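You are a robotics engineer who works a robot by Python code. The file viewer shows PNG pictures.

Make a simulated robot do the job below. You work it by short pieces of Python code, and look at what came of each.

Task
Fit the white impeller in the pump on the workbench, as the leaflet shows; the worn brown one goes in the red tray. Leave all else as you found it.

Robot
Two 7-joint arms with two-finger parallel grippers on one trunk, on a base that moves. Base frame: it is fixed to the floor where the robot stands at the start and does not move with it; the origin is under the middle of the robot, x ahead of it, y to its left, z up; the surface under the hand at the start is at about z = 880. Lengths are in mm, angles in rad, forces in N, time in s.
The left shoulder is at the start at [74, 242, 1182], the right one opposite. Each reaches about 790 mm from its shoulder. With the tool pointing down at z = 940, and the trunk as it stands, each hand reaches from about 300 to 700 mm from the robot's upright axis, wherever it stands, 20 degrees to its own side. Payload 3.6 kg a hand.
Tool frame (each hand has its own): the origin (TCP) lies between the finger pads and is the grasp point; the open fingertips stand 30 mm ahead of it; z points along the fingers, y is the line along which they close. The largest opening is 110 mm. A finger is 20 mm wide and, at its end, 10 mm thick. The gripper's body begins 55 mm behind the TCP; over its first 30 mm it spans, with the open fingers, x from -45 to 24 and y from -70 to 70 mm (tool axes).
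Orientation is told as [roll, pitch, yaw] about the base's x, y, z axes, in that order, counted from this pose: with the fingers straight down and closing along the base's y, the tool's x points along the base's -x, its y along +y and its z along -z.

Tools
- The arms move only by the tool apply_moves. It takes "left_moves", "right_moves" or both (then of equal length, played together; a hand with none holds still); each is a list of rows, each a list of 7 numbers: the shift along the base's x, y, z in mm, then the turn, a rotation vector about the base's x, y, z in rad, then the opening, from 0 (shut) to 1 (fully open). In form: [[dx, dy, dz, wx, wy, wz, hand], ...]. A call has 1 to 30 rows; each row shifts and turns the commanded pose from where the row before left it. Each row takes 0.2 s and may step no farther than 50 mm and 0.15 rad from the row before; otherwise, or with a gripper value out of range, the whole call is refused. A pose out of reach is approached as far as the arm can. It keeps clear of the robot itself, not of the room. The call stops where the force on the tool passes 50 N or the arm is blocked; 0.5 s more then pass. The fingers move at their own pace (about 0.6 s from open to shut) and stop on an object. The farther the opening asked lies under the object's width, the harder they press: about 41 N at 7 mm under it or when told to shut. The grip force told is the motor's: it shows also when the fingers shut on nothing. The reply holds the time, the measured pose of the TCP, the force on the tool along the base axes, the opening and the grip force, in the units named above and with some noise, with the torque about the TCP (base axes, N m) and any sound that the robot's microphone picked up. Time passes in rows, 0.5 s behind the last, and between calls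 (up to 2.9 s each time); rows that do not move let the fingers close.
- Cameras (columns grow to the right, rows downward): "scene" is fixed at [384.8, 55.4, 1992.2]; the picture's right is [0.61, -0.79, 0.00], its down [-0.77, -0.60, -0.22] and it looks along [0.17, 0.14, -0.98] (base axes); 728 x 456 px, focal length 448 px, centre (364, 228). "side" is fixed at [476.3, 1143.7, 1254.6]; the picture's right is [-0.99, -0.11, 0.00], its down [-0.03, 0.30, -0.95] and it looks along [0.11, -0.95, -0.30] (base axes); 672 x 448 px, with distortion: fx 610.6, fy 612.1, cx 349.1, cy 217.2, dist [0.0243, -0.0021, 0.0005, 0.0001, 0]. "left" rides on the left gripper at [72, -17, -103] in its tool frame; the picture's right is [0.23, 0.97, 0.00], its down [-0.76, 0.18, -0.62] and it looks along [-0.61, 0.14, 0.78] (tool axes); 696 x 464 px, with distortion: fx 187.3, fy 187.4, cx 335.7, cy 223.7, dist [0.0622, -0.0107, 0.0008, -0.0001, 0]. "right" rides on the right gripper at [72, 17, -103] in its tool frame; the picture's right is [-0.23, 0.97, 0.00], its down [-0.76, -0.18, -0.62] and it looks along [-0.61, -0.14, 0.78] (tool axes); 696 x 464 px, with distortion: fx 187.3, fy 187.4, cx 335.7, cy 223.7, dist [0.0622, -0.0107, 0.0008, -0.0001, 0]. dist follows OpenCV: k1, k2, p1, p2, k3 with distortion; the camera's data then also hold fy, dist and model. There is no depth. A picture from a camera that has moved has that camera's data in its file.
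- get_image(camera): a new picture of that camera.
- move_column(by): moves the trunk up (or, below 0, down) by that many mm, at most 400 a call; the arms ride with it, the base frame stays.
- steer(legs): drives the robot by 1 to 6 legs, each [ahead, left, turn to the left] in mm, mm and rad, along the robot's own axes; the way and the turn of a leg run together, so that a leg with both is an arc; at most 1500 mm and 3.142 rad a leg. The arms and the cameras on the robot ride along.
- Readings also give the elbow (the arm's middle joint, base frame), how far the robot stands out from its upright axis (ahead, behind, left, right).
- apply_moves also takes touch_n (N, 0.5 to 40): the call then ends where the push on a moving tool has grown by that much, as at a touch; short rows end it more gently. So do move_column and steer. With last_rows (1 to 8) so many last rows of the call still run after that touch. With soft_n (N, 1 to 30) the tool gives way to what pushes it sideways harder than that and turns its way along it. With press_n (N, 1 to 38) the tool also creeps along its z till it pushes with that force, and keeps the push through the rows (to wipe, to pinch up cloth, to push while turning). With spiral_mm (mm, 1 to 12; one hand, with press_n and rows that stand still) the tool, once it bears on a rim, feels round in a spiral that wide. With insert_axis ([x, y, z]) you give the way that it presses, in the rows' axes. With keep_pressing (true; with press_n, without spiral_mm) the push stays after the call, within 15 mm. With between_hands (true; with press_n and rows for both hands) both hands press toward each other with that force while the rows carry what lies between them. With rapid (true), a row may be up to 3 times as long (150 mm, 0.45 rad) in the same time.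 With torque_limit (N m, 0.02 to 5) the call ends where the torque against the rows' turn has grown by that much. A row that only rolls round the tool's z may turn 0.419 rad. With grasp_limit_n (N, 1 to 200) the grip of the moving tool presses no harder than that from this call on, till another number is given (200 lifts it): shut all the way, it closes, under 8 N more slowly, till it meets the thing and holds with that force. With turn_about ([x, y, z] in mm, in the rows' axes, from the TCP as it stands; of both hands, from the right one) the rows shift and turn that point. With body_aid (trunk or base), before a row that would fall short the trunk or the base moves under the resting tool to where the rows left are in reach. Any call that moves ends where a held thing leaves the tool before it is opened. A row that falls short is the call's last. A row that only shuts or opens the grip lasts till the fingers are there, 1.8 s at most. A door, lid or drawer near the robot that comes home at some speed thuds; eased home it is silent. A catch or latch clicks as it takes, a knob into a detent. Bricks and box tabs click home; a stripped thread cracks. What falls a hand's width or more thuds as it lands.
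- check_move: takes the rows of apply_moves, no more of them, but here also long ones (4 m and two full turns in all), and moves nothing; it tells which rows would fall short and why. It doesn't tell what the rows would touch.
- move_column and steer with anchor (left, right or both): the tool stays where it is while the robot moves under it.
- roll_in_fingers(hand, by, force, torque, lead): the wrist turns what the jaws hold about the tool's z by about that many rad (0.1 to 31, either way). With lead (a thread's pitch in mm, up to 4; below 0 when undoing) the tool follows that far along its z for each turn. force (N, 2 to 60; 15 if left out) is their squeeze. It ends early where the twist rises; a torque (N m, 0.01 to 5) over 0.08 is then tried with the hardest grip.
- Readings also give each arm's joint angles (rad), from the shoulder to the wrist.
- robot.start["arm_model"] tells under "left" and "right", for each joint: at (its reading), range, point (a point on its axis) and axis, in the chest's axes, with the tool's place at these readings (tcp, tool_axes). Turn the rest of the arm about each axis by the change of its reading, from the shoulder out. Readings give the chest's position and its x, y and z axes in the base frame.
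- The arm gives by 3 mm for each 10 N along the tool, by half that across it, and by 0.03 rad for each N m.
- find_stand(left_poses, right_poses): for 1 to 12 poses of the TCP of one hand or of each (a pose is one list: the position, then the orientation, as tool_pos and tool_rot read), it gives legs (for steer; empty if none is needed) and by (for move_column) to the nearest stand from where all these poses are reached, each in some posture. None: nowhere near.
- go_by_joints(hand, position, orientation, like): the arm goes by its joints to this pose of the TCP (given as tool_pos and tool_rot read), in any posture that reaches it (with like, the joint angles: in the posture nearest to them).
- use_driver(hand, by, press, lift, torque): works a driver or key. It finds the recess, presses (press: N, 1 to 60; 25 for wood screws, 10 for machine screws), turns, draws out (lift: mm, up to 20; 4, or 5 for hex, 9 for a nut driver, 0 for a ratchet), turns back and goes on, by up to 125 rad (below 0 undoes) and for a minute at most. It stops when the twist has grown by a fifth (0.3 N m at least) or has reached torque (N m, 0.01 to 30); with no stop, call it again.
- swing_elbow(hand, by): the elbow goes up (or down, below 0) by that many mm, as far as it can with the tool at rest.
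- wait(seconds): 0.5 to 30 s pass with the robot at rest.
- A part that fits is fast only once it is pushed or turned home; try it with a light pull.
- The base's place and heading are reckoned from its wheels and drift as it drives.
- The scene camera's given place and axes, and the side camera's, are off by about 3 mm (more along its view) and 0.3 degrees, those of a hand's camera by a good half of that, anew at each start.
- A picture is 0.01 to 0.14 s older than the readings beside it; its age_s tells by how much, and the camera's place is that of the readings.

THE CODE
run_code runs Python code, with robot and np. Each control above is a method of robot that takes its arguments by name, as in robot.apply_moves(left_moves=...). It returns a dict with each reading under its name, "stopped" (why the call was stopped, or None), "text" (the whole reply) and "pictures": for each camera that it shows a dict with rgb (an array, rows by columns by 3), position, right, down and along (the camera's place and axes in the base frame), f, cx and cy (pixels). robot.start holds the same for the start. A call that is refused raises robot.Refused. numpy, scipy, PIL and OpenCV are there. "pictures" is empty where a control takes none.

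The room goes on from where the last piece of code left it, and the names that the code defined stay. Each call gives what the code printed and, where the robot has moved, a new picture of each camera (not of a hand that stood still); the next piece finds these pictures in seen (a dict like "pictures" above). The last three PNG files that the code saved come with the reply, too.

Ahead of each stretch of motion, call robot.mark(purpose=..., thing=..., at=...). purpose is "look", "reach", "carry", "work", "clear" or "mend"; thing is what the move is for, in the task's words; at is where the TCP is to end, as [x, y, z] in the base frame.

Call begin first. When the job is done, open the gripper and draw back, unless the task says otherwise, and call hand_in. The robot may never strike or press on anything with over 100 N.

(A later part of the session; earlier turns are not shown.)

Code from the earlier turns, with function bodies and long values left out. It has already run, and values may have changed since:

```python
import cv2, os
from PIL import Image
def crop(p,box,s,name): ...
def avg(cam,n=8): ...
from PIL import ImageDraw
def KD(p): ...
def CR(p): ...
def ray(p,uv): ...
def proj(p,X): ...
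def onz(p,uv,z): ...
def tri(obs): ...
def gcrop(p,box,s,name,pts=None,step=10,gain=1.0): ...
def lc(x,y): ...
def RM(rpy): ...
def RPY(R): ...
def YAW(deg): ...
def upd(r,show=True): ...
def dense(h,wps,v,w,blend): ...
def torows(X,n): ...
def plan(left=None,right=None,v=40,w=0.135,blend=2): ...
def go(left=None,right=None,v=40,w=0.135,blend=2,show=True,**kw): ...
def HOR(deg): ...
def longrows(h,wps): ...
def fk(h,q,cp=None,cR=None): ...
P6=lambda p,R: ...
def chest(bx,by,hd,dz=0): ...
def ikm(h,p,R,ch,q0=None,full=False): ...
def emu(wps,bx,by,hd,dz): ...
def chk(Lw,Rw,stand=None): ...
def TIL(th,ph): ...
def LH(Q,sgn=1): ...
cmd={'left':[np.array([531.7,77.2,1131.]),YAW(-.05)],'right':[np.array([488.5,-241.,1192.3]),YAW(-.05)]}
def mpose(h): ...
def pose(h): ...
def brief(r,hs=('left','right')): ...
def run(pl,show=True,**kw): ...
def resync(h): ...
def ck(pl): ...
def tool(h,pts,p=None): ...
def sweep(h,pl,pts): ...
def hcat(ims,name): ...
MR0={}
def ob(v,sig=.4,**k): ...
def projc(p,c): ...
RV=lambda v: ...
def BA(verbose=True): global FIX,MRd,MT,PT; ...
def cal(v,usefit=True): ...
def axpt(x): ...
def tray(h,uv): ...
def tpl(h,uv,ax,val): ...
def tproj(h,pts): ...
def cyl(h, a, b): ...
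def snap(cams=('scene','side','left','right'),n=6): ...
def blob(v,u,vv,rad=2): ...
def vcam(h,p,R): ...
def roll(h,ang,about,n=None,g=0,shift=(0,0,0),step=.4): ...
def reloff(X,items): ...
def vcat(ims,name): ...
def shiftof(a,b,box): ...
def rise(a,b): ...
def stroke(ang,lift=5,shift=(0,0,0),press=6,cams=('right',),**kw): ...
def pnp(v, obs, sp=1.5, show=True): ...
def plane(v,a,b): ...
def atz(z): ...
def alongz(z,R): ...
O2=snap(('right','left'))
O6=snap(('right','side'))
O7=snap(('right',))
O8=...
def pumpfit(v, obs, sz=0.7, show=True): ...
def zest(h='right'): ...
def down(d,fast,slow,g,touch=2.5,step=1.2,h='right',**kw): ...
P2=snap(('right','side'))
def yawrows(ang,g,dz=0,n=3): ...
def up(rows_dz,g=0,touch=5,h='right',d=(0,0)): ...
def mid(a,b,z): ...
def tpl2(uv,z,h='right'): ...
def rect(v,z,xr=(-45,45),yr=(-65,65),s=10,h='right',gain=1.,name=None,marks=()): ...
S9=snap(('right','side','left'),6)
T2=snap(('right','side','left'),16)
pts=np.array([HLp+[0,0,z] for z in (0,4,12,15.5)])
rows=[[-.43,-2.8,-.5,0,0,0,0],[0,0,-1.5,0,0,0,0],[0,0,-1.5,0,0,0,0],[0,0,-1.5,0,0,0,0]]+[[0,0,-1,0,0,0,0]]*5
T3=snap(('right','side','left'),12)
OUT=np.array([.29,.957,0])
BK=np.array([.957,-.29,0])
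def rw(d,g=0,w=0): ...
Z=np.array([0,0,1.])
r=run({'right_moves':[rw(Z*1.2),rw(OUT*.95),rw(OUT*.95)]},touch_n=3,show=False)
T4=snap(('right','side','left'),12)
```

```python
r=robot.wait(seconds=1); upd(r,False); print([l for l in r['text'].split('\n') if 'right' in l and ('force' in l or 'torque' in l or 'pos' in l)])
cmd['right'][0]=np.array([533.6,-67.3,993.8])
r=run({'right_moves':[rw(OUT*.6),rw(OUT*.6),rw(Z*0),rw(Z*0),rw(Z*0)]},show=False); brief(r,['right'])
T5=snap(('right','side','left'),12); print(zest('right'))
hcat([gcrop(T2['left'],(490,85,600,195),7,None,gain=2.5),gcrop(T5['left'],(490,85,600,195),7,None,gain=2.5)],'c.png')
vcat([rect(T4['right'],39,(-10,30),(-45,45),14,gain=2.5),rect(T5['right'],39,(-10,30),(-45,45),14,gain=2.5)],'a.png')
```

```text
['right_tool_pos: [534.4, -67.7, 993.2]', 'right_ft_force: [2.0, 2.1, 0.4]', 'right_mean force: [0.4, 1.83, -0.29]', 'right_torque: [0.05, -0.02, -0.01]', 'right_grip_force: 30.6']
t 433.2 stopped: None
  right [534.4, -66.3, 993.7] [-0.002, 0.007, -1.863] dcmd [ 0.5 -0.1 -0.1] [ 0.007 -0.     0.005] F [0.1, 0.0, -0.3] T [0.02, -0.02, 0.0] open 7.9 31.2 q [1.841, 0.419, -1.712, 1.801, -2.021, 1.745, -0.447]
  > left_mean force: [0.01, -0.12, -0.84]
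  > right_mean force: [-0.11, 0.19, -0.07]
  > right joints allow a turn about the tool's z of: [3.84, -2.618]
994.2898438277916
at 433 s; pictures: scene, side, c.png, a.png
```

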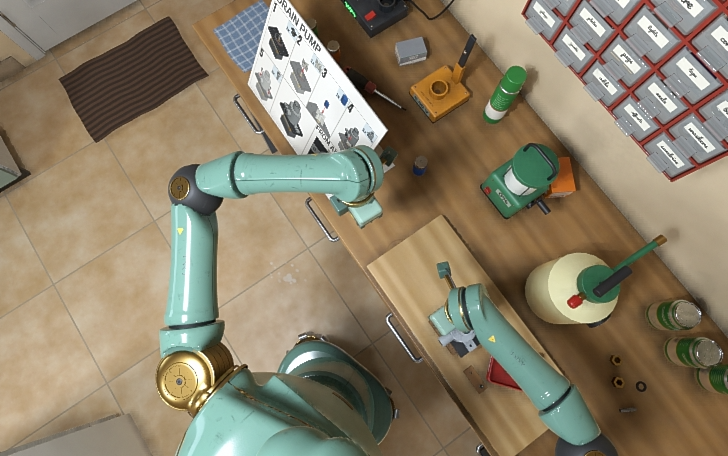

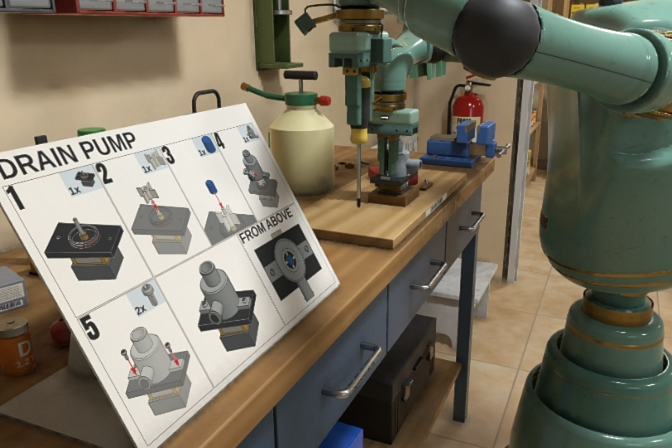

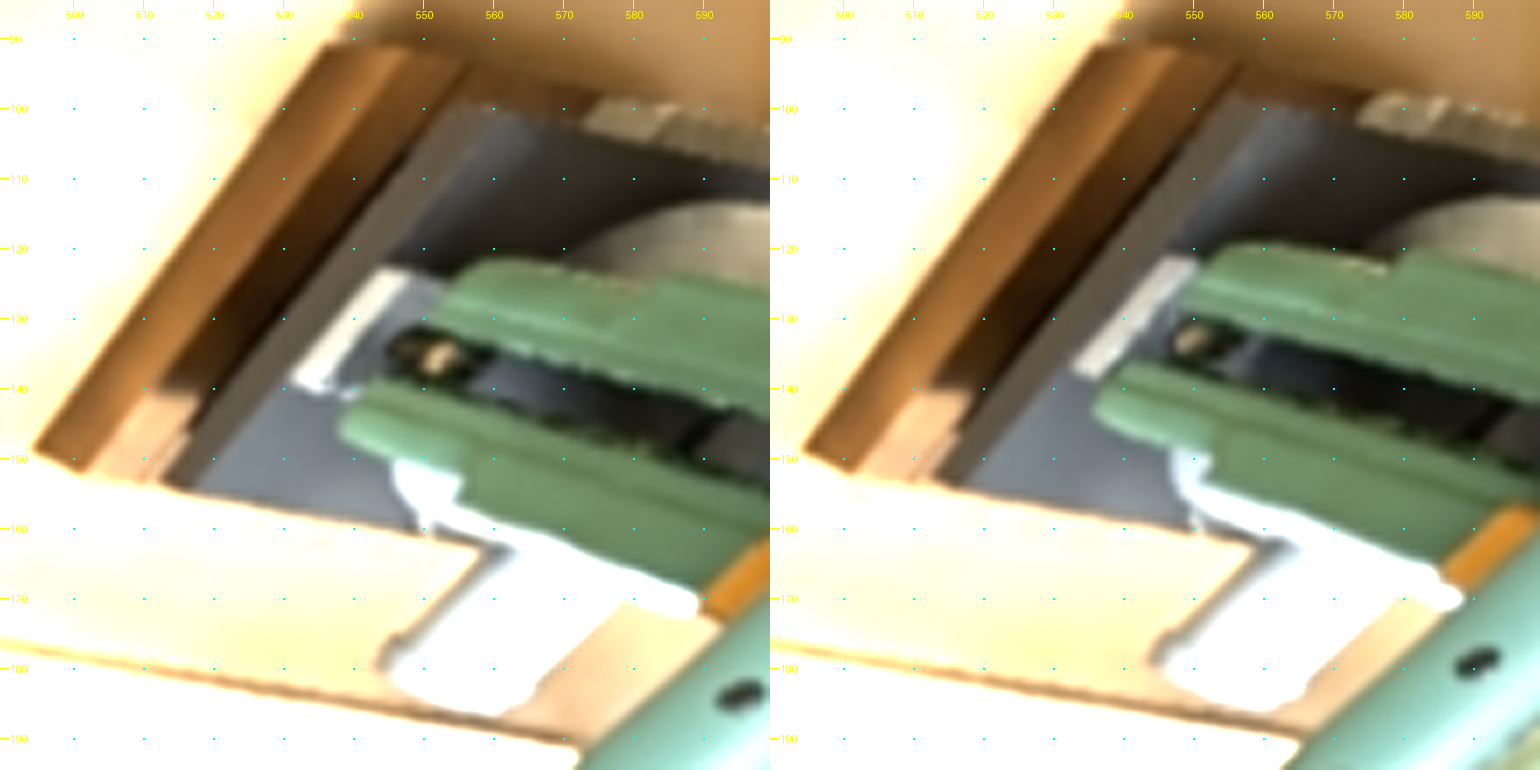

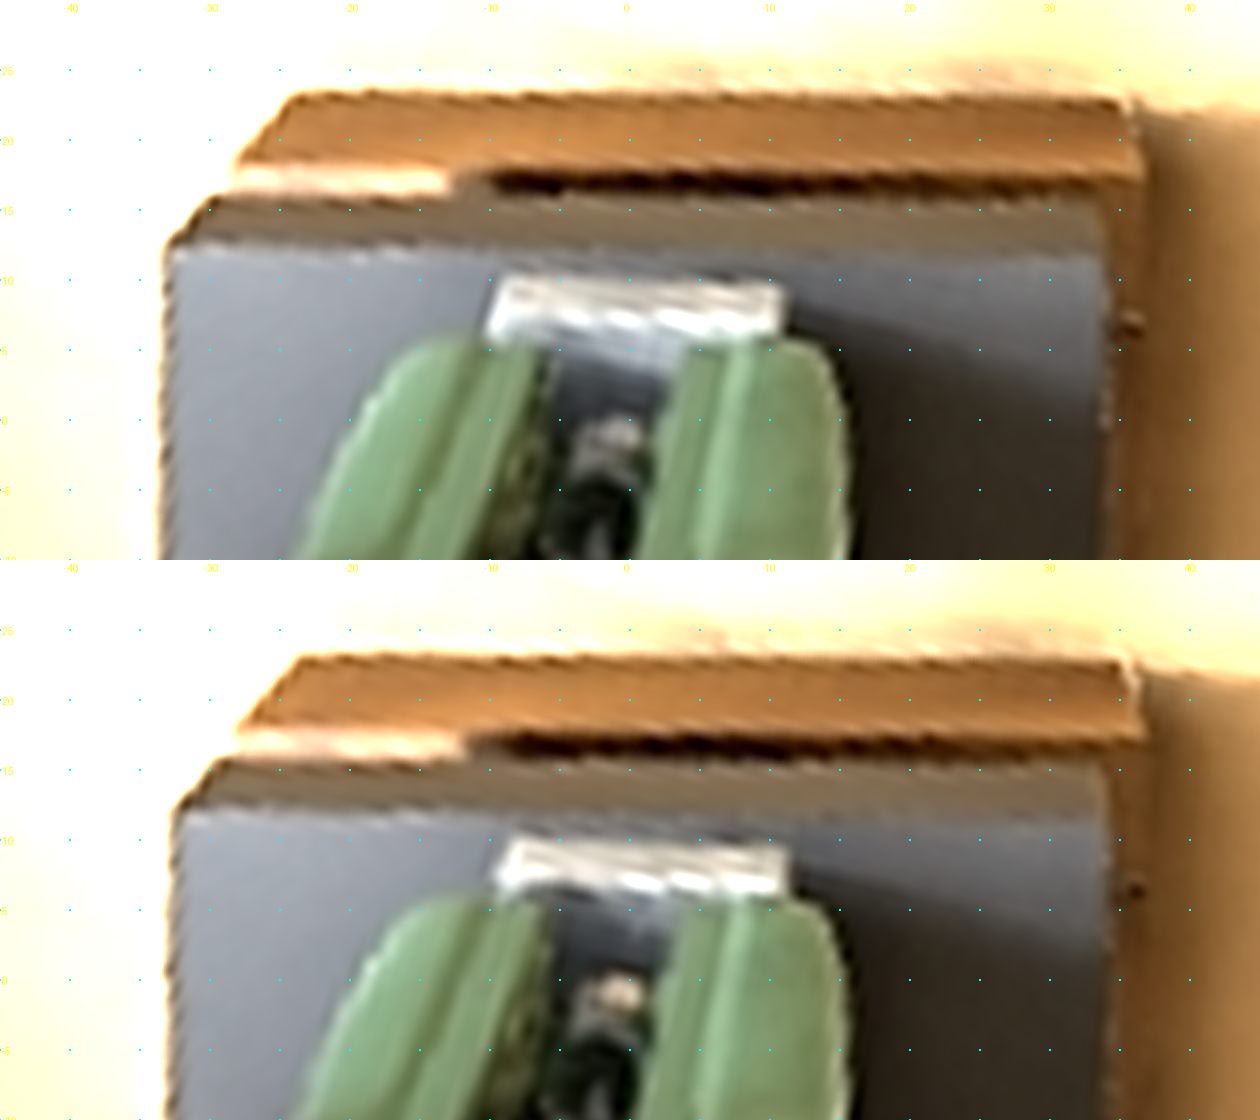

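```python
r=run({'right_moves':[rw(OUT*.8-BK*.1),rw(OUT*.8-BK*.1),rw(OUT*.8),rw(Z*0),rw(Z*0),rw(Z*0)]},show=False); brief(r,['right'])
T6=snap(('right','side','left'),12); print(zest('right'))
hcat([gcrop(T2['left'],(490,85,600,195),7,None,gain=2.5),gcrop(T6['left'],(490,85,600,195),7,None,gain=2.5)],'c.png')
vcat([rect(T5['right'],39,(-10,30),(-45,45),14,gain=2.5),rect(T6['right'],39,(-10,30),(-45,45),14,gain=2.5)],'a.png')
```

```text
t 434.5 stopped: None
  right [533.4, -65.3, 993.1] [-0.003, 0.003, -1.866] dcmd [-1.1 -1.5 -0.7] [0.004 0.002 0.002] F [-0.9, -2.5, 0.3] T [-0.07, 0.0, 0.02] open 7.9 30.9 q [1.841, 0.41, -1.712, 1.796, -2.021, 1.747, -0.445]
  > left_mean force: [0.15, 0.12, -0.71]
  > right_mean force: [-0.32, -3.1, -0.16]
  > right joints allow a turn about the tool's z of: [3.84, -2.618]
994.137418264046
at 435 s; pictures: scene, side, c.png, a.png
```

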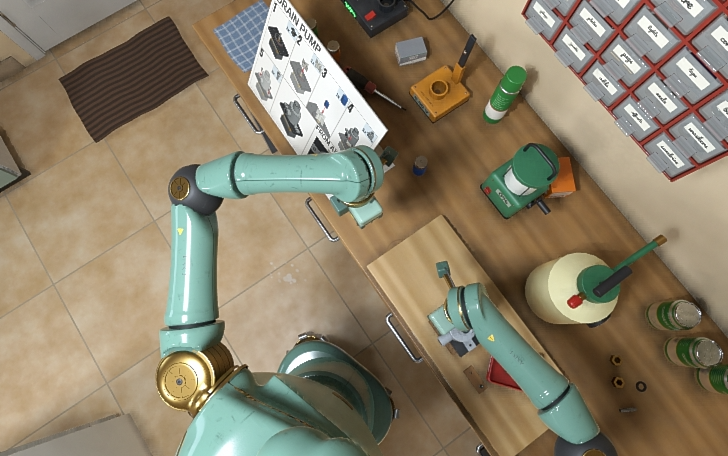

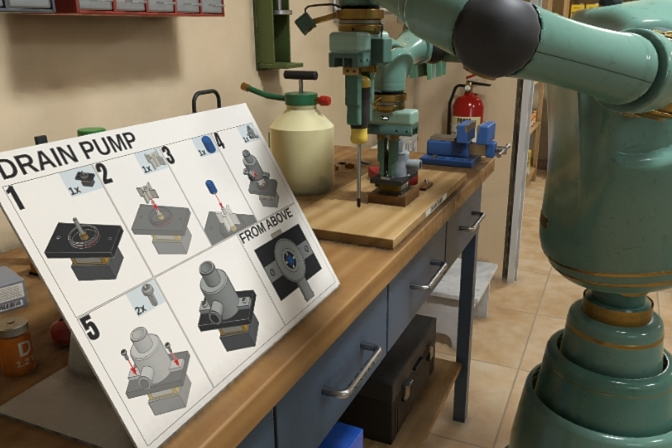

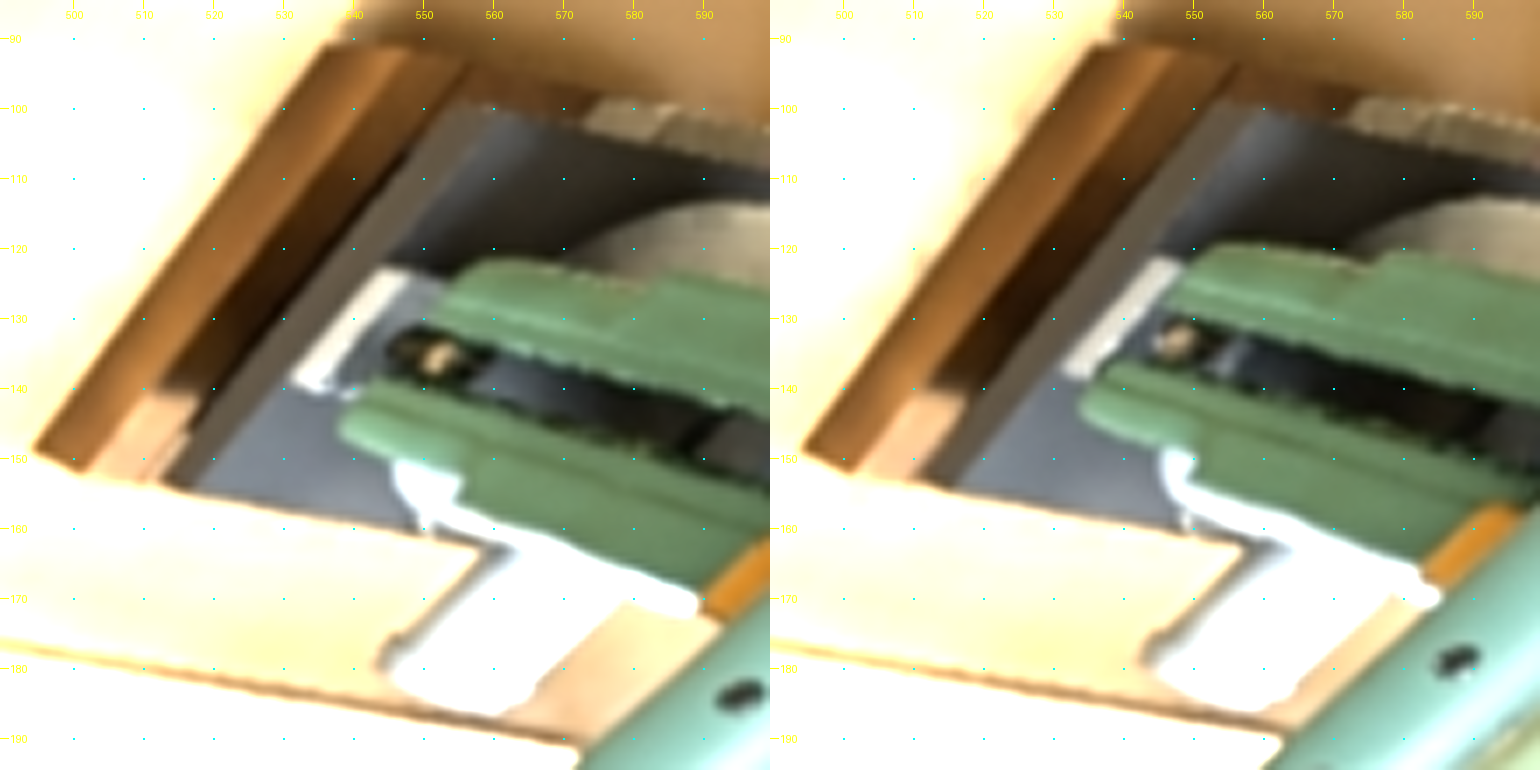

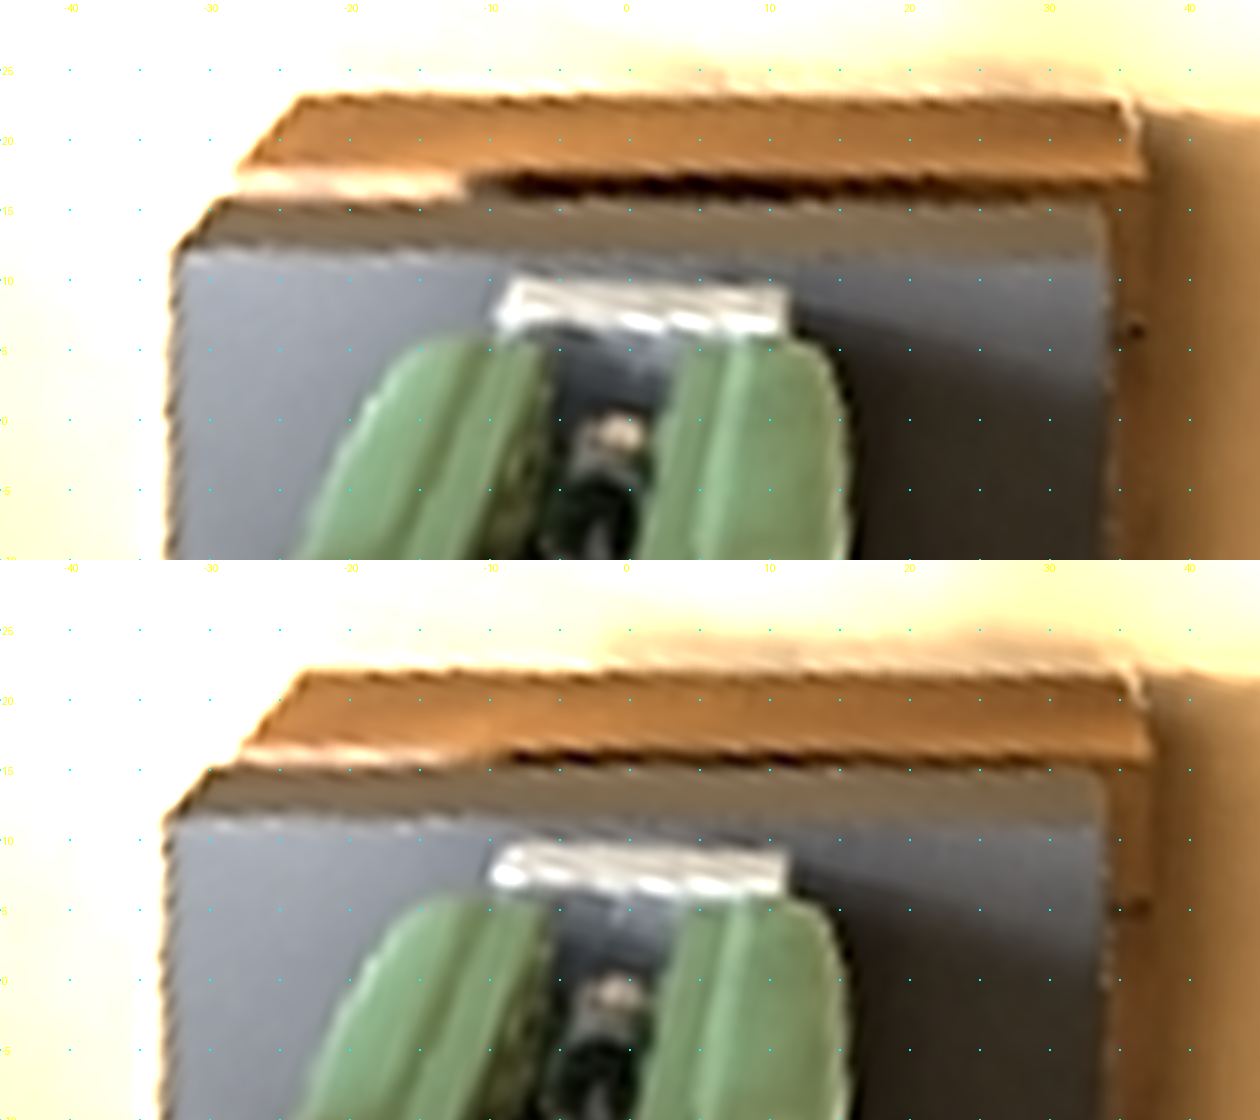

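```python
robot.mark(purpose='work',thing='first cover screw',at=[534,-65.5,992.3])
rows=[rw(-OUT*.8-Z*.6),rw(-OUT*.7-Z*.7),rw(-Z*.7)]
r=run({'right_moves':rows},show=False); brief(r,['right'])
r=run({'right_moves':roll('right',.35,[.7,0,0],n=4)+[rw(Z*0)]*2},torque_limit=.15,show=False); brief(r,['right'])
T7=snap(('right','side','left'),12); print(zest('right'))
hcat([gcrop(T2['left'],(490,85,600,195),7,None,gain=2.5),gcrop(T7['left'],(490,85,600,195),7,None,gain=2.5)],'c.png')
vcat([rect(T6['right'],39,(-10,30),(-45,45),14,gain=2.5),rect(T7['right'],37.8,(-10,30),(-45,45),14,gain=2.5)],'a.png')
```

```text
t 435.2 stopped: None
  right [533.5, -65.9, 992.3] [-0.001, 0.008, -1.864] dcmd [-0.5 -0.7  0.5] [ 0.008 -0.001  0.004] F [-0.9, -1.0, 3.8] T [-0.01, 0.05, -0.03] open 7.9 31.4 q [1.838, 0.414, -1.712, 1.799, -2.023, 1.744, -0.443]
  > right joints allow a turn about the tool's z of: [3.84, -2.618]
t 436.5 stopped: None
  right [533.2, -66.0, 992.3] [-0.001, 0.0, -2.218] dcmd [-0.6 -0.9  0.5] [ 0.001  0.001 -0.   ] F [-1.5, 0.3, 1.6] T [0.03, 0.06, 0.0] open 7.9 31.1 q [1.813, 0.414, -1.682, 1.796, -2.059, 1.784, -0.106]
  > left_mean force: [-0.1, 0.26, -0.66]
  > right_mean force: [-1.62, -0.47, 1.71]
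  > right joints allow a turn about the tool's z of: [3.491, -2.967]
993.1667404635659
at 437 s; pictures: scene, right, side, c.png, a.png
```

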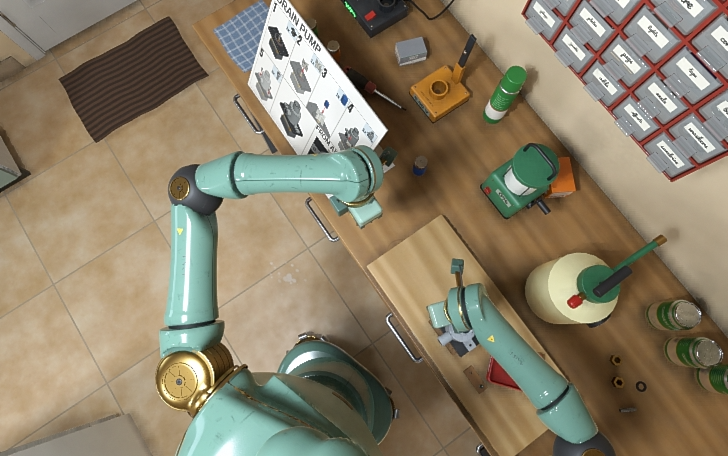

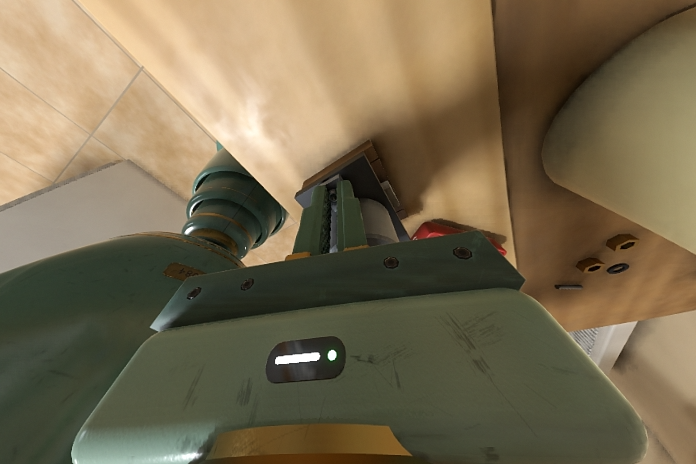

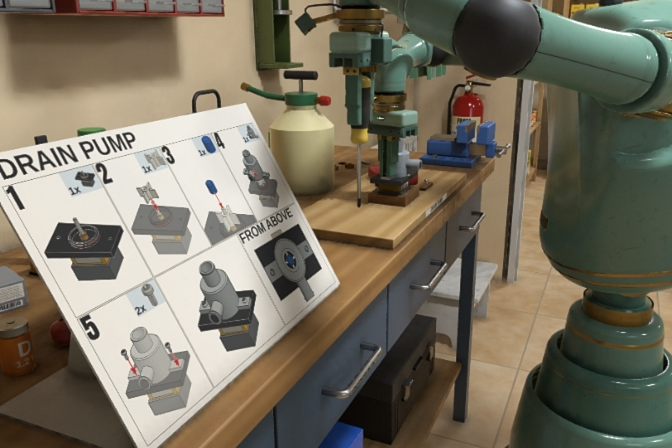

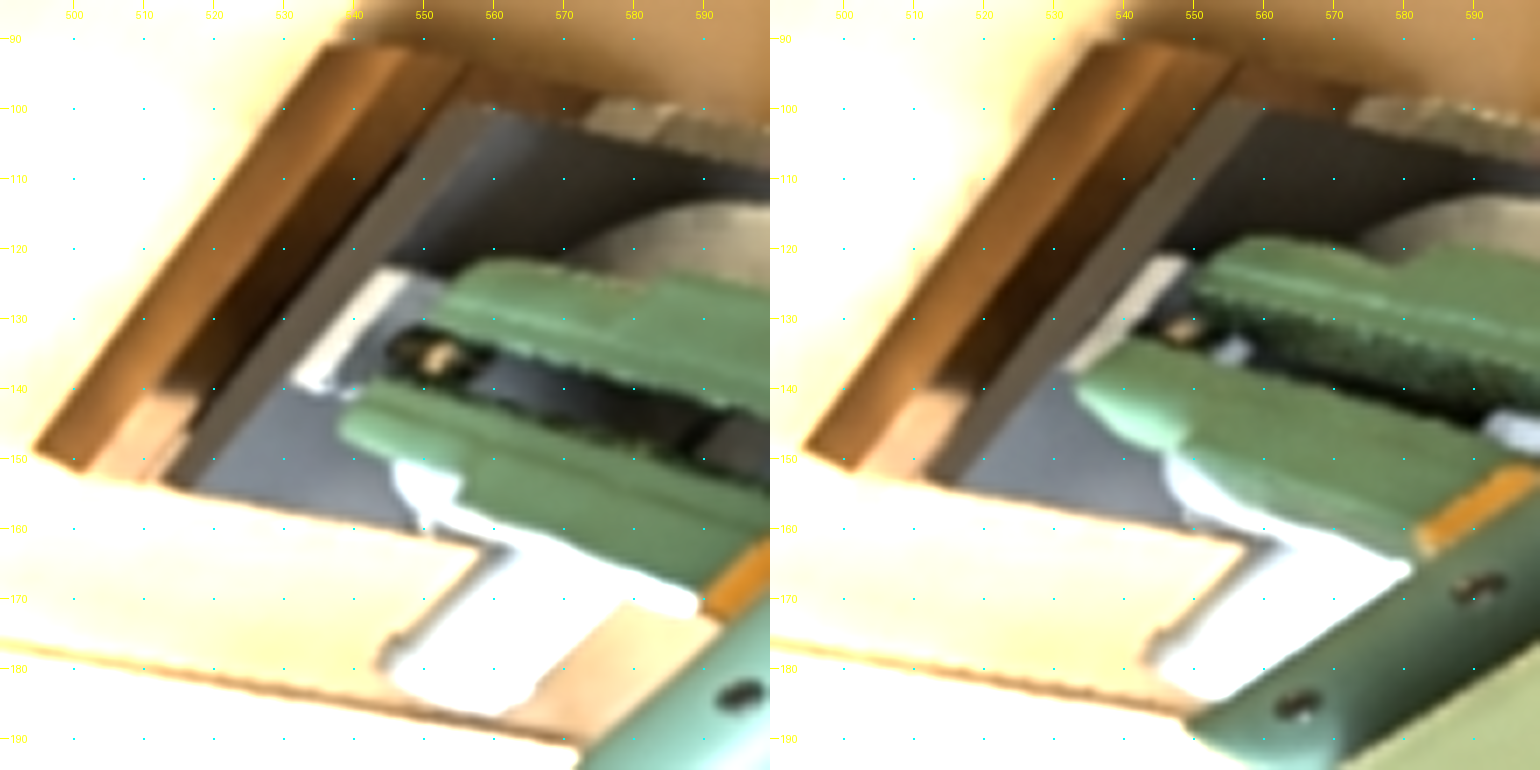

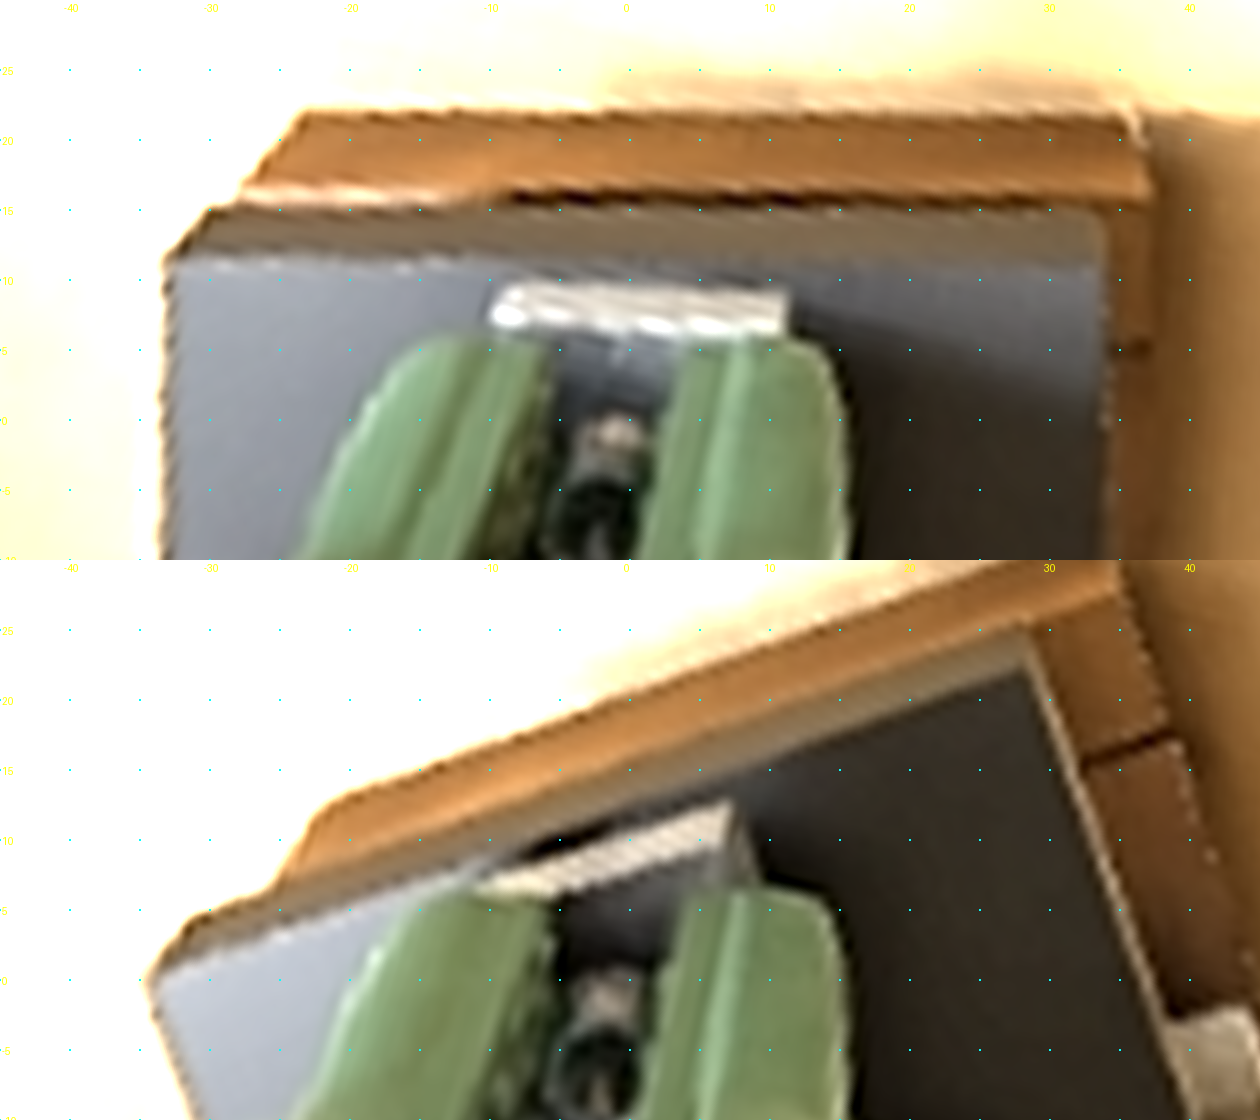

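```python
p,R=pose('right')
robot.mark(purpose='clear',thing='first cover screw',at=[534,-65,1060])
run({'right_moves':[[-.2,0,.4,0,0,0,.14],[0,0,0,0,0,0,.14]]},show=False)
robot.mark(purpose='reach',thing='second cover screw',at=[452.8,-228.8,938.5])
pl=plan(right=[(p+[0,0,14],None,.14),(p+[0,1,50],YAW(-112),.14),([520,-85,1070],YAW(-92),.14),([478,-160,1068],YAW(-50),.14),([452.8,-228.8,1020],YAW(-20),.14),([452.8,-228.8,954],YAW(-20),.14)],v=32,w=.145)
r=run(pl,show=False); brief(r,['right'])
T8=snap(('right','side','left'),10); print(zest('right'))
gcrop(T8['right'],(305,150,365,210),12,'a.png',step=5,gain=1.2)
gcrop(T8['right'],(420,120,640,300),5,'b.png',gain=1.3)
hcat([gcrop(S9['left'],(490,85,600,195),7,None,gain=1.2),gcrop(T8['left'],(490,85,600,195),7,None,gain=1.2)],'c.png')
```

```text
t 441.3 stopped: None
  right [453.9, -230.2, 952.1] [0.0, 0.006, -0.347] dcmd [ 1.1 -1.4 -1.9] [0.002 0.006 0.002] F [0.4, 0.5, 0.8] T [0.01, -0.01, -0.01] open 15.6 0.0 q [1.937, 0.99, -1.969, 2.279, -2.086, 1.587, -1.997]
  > right joints allow a turn about the tool's z of: [5.585, -1.047]
953.0439005179849
at 441 s; pictures: scene, right, side, a.png, b.png, c.png
```

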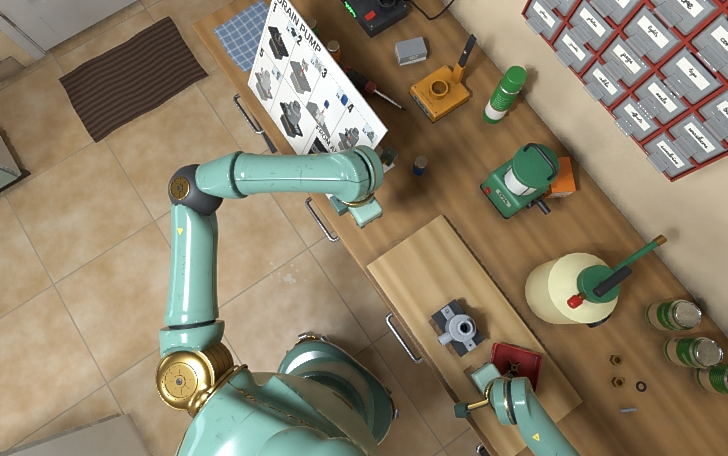

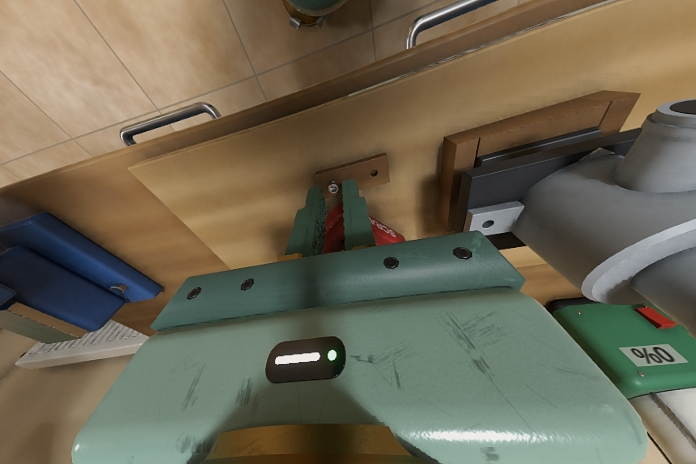

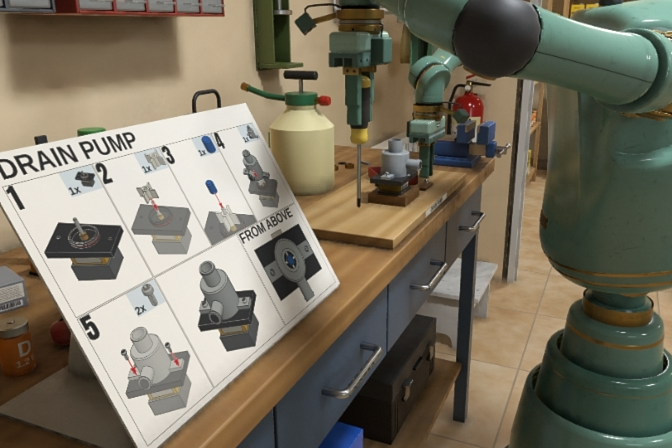

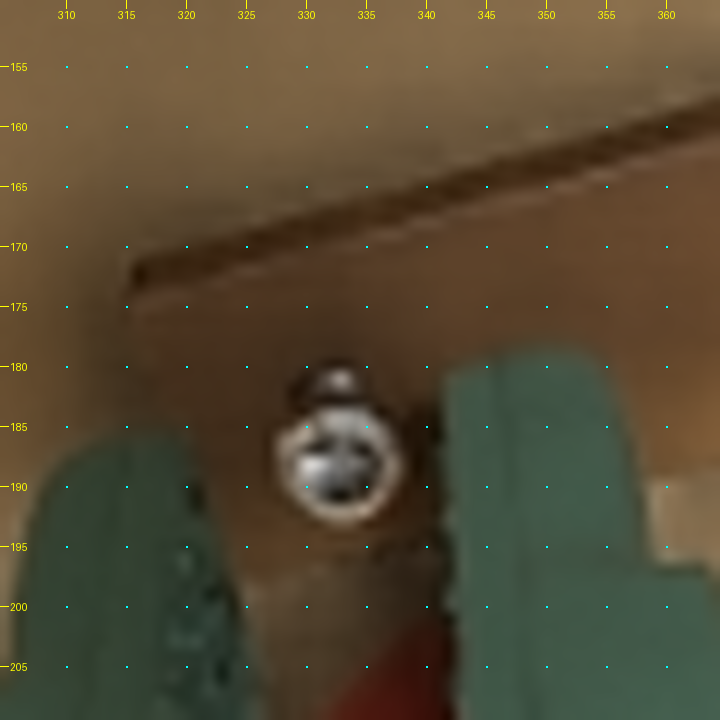

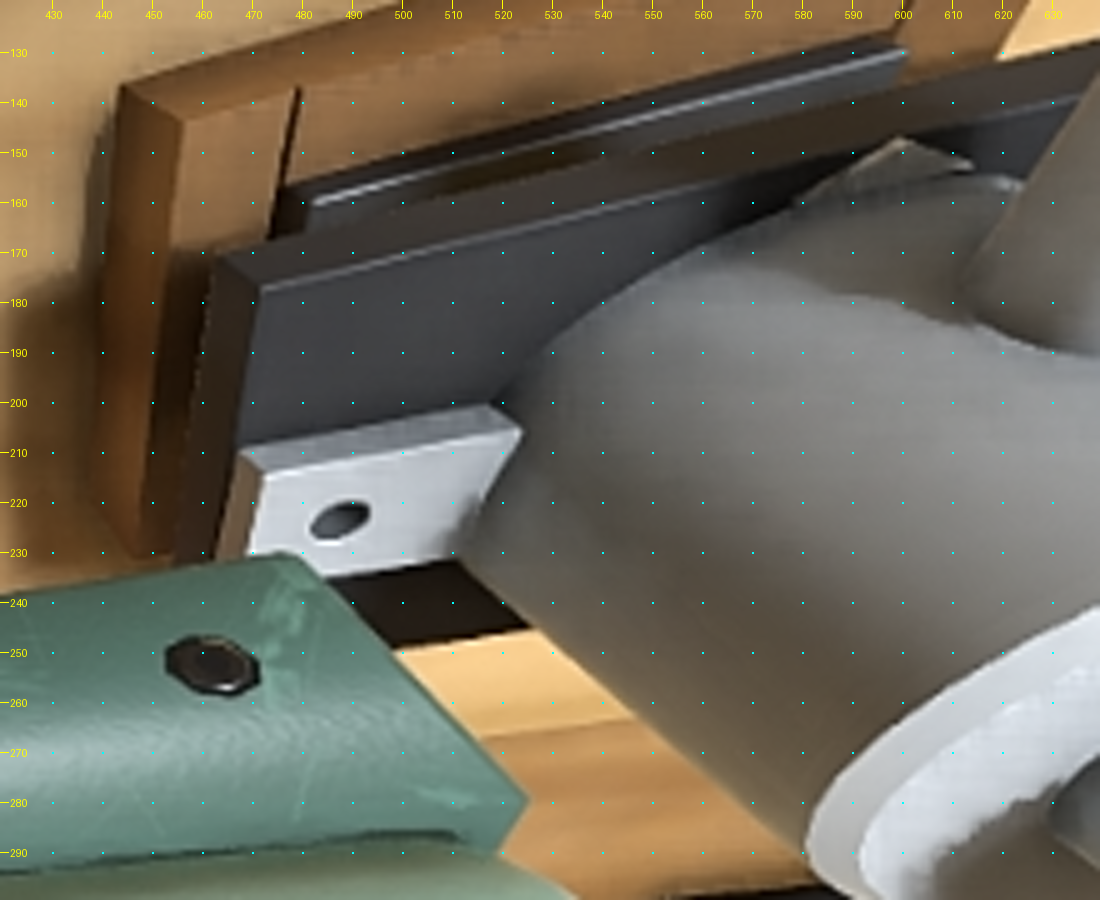

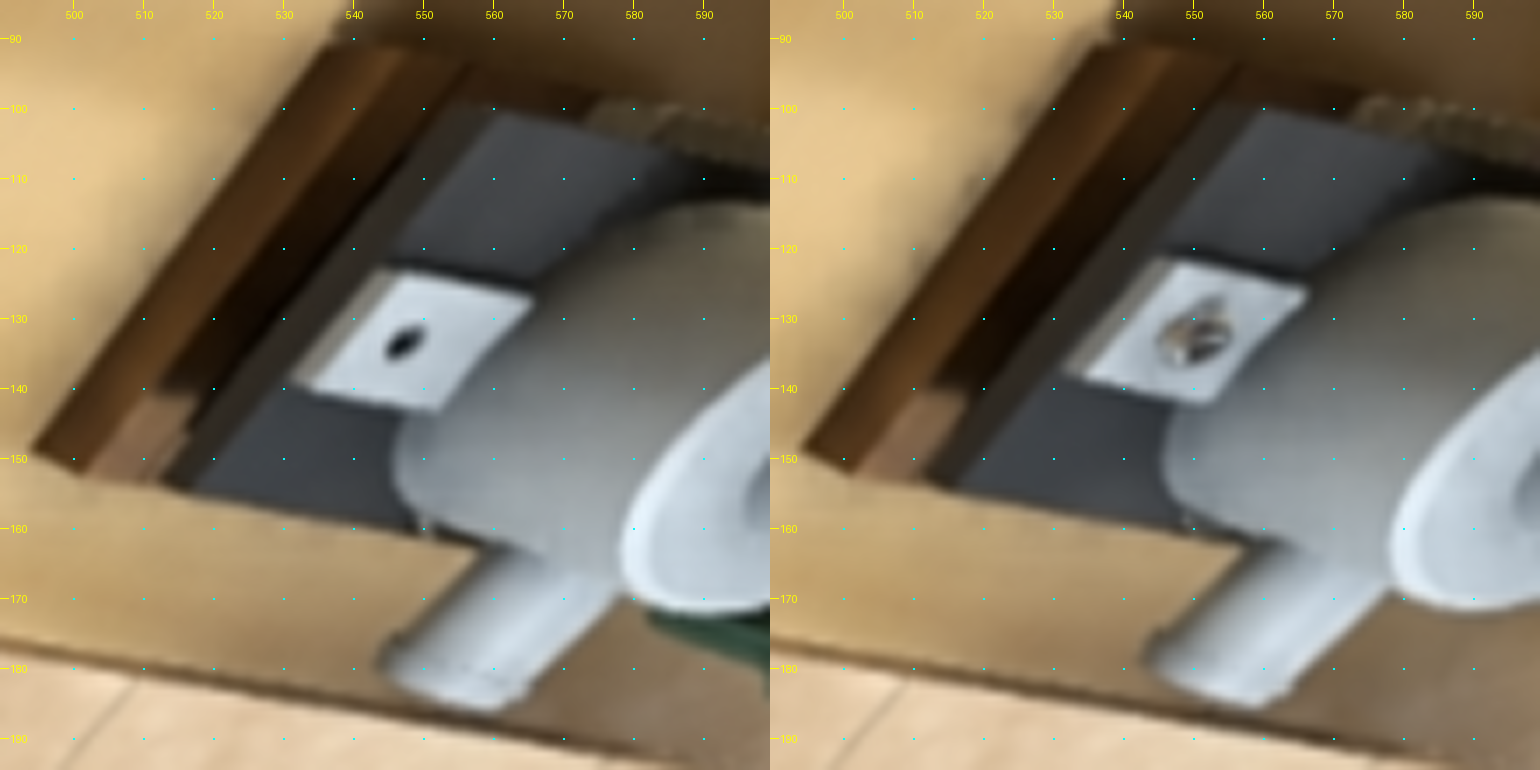

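```python
def rectw(v,z,c,yaw,xr,yr,s=10,gain=1.,name=None,marks=(),zt=None):
    # top view of the level plane z, in a frame at c turned by yaw (deg): up = frame +x, left = frame +y; hand position from cmd, orientation from picture
    h=v['cam']; R=CR(v).T@MR0[h].T; p=v['tcp'][h][0].copy()
    if zt: p[2]=zt
    xs=np.arange(xr[1],xr[0],-1/s)-.5/s; ys=np.arange(yr[1],yr[0],-1/s)-.5/s
    X,Y=np.meshgrid(xs,ys,indexing='ij'); P=np.c_[X.ravel(),Y.ravel(),np.zeros(X.size)]@RV([0,0,np.radians(yaw)]).T+[c[0],c[1],z]
    uv=projc(v,(P-p-R@MT[h])@(R@MRd[h])).astype(np.float32).reshape(*X.shape,2)
    a=cv2.remap(v.get('fl',v['rgb']).astype(np.float32),uv[...,0],uv[...,1],cv2.INTER_CUBIC)
    im=Image.fromarray(np.clip(a*gain,0,255).astype(np.uint8)); d=ImageDraw.Draw(im)
    for y in range(int(np.ceil(yr[0]/5))*5,yr[1]+1,5):
        d.text(((yr[1]-y)*s-6,2),str(y),fill='yellow')
        for x in range(int(np.ceil(xr[0]/5))*5,xr[1]+1,5): d.rectangle([(yr[1]-y)*s-1,(xr[1]-x)*s-1,(yr[1]-y)*s,(xr[1]-x)*s],fill='cyan')
    for x in range(int(np.ceil(xr[0]/5))*5,xr[1]+1,5): d.text((2,(xr[1]-x)*s-5),str(x),fill='yellow')
    for x,y,rr in marks: d.ellipse([(yr[1]-y-rr)*s,(xr[1]-x-rr)*s,(yr[1]-y+rr)*s,(xr[1]-x+rr)*s],outline='red')
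    if name: im.save(name)
    return im
C0=(521.3,-107.4)
hcat([rectw(O7['right'],955,C0,-16.5,(-42,42),(-65,-15),10,1.6),rectw(T8['right'],955,C0,-16.5,(-42,42),(-65,-15),10,1.6,zt=953.3),rectw(S9['right'],955,C0,-16.5,(-42,42),(-65,-15),10,2.2,zt=954.2)],'a.png')
for z in (39,41): print(z,tpl2((332.7,188.2),z).round(2))
```

```text
39 [ 0.54 -0.45 39.  ]
41 [-0.48 -0.72 41.  ]
at 441 s; pictures: a.png
```

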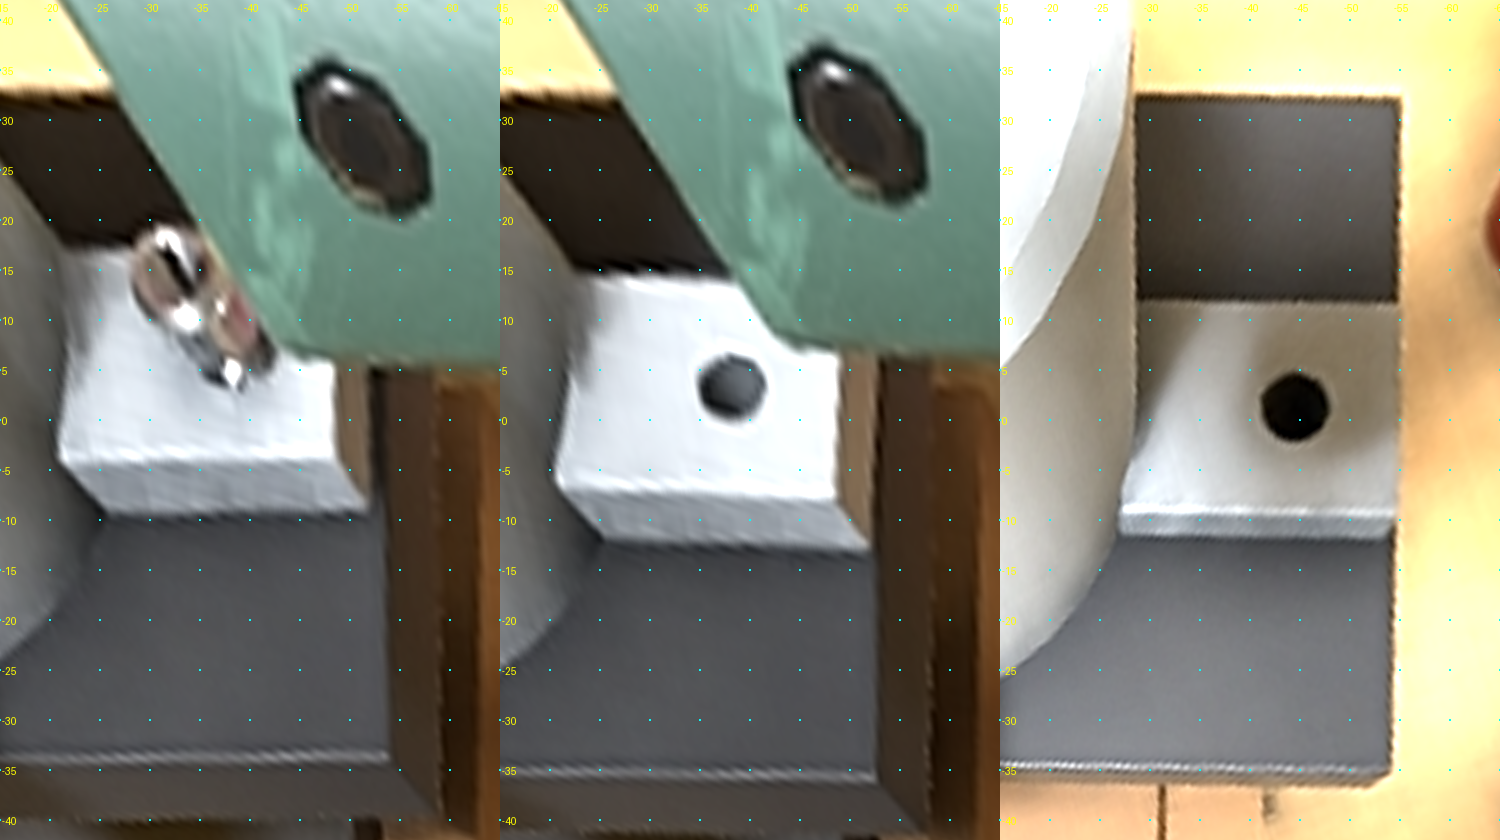

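```python
cmd['right'][0][2]-=.6
r=down((-.1,-.6),12,3,.14,touch=2.5,step=1.0)
r=run({'right_moves':[[0,0,0,0,0,0,0]]},grasp_limit_n=25,show=False); brief(r,['right'])
T9=snap(('right',),8)
hcat([gcrop(O6['right'],(305,160,365,220),10,None,step=5,gain=1.5),gcrop(T9['right'],(305,160,365,220),10,None,step=5,gain=1.5)],'a.png')
hcat([gcrop(O8['right'],(260,90,410,230),4,None,gain=1.5),gcrop(P2['right'],(260,90,410,230),4,None,gain=1.5)],'b.png')
```

```text
t 443.0 stopped: None
  right [453.6, -230.0, 938.6] [0.0, 0.004, -0.348] dcmd [ 0.9 -0.6  0.2] [0.001 0.004 0.001] F [0.6, 0.9, 1.4] T [0.02, 0.02, 0.0] open 15.4 0.0 q [1.901, 0.986, -1.983, 2.274, -2.119, 1.555, -1.976]
  > right joints allow a turn about the tool's z of: [5.585, -1.047]
  z 938.4
t 443.5 stopped: None
  right [453.4, -229.9, 938.6] [0.0, 0.004, -0.348] dcmd [ 0.7 -0.5  0.2] [0.001 0.004 0.001] F [-0.3, -1.3, 1.6] T [-0.07, -0.02, -0.01] open 8.0 20.7 q [1.901, 0.984, -1.983, 2.274, -2.121, 1.555, -1.974]
  > left_mean force: [-0.13, -0.06, -0.59]
  > right_mean force: [0.45, -0.36, 1.39]
  > right joints allow a turn about the tool's z of: [5.585, -1.047]
at 444 s; pictures: scene, right, side, a.png, b.png
```

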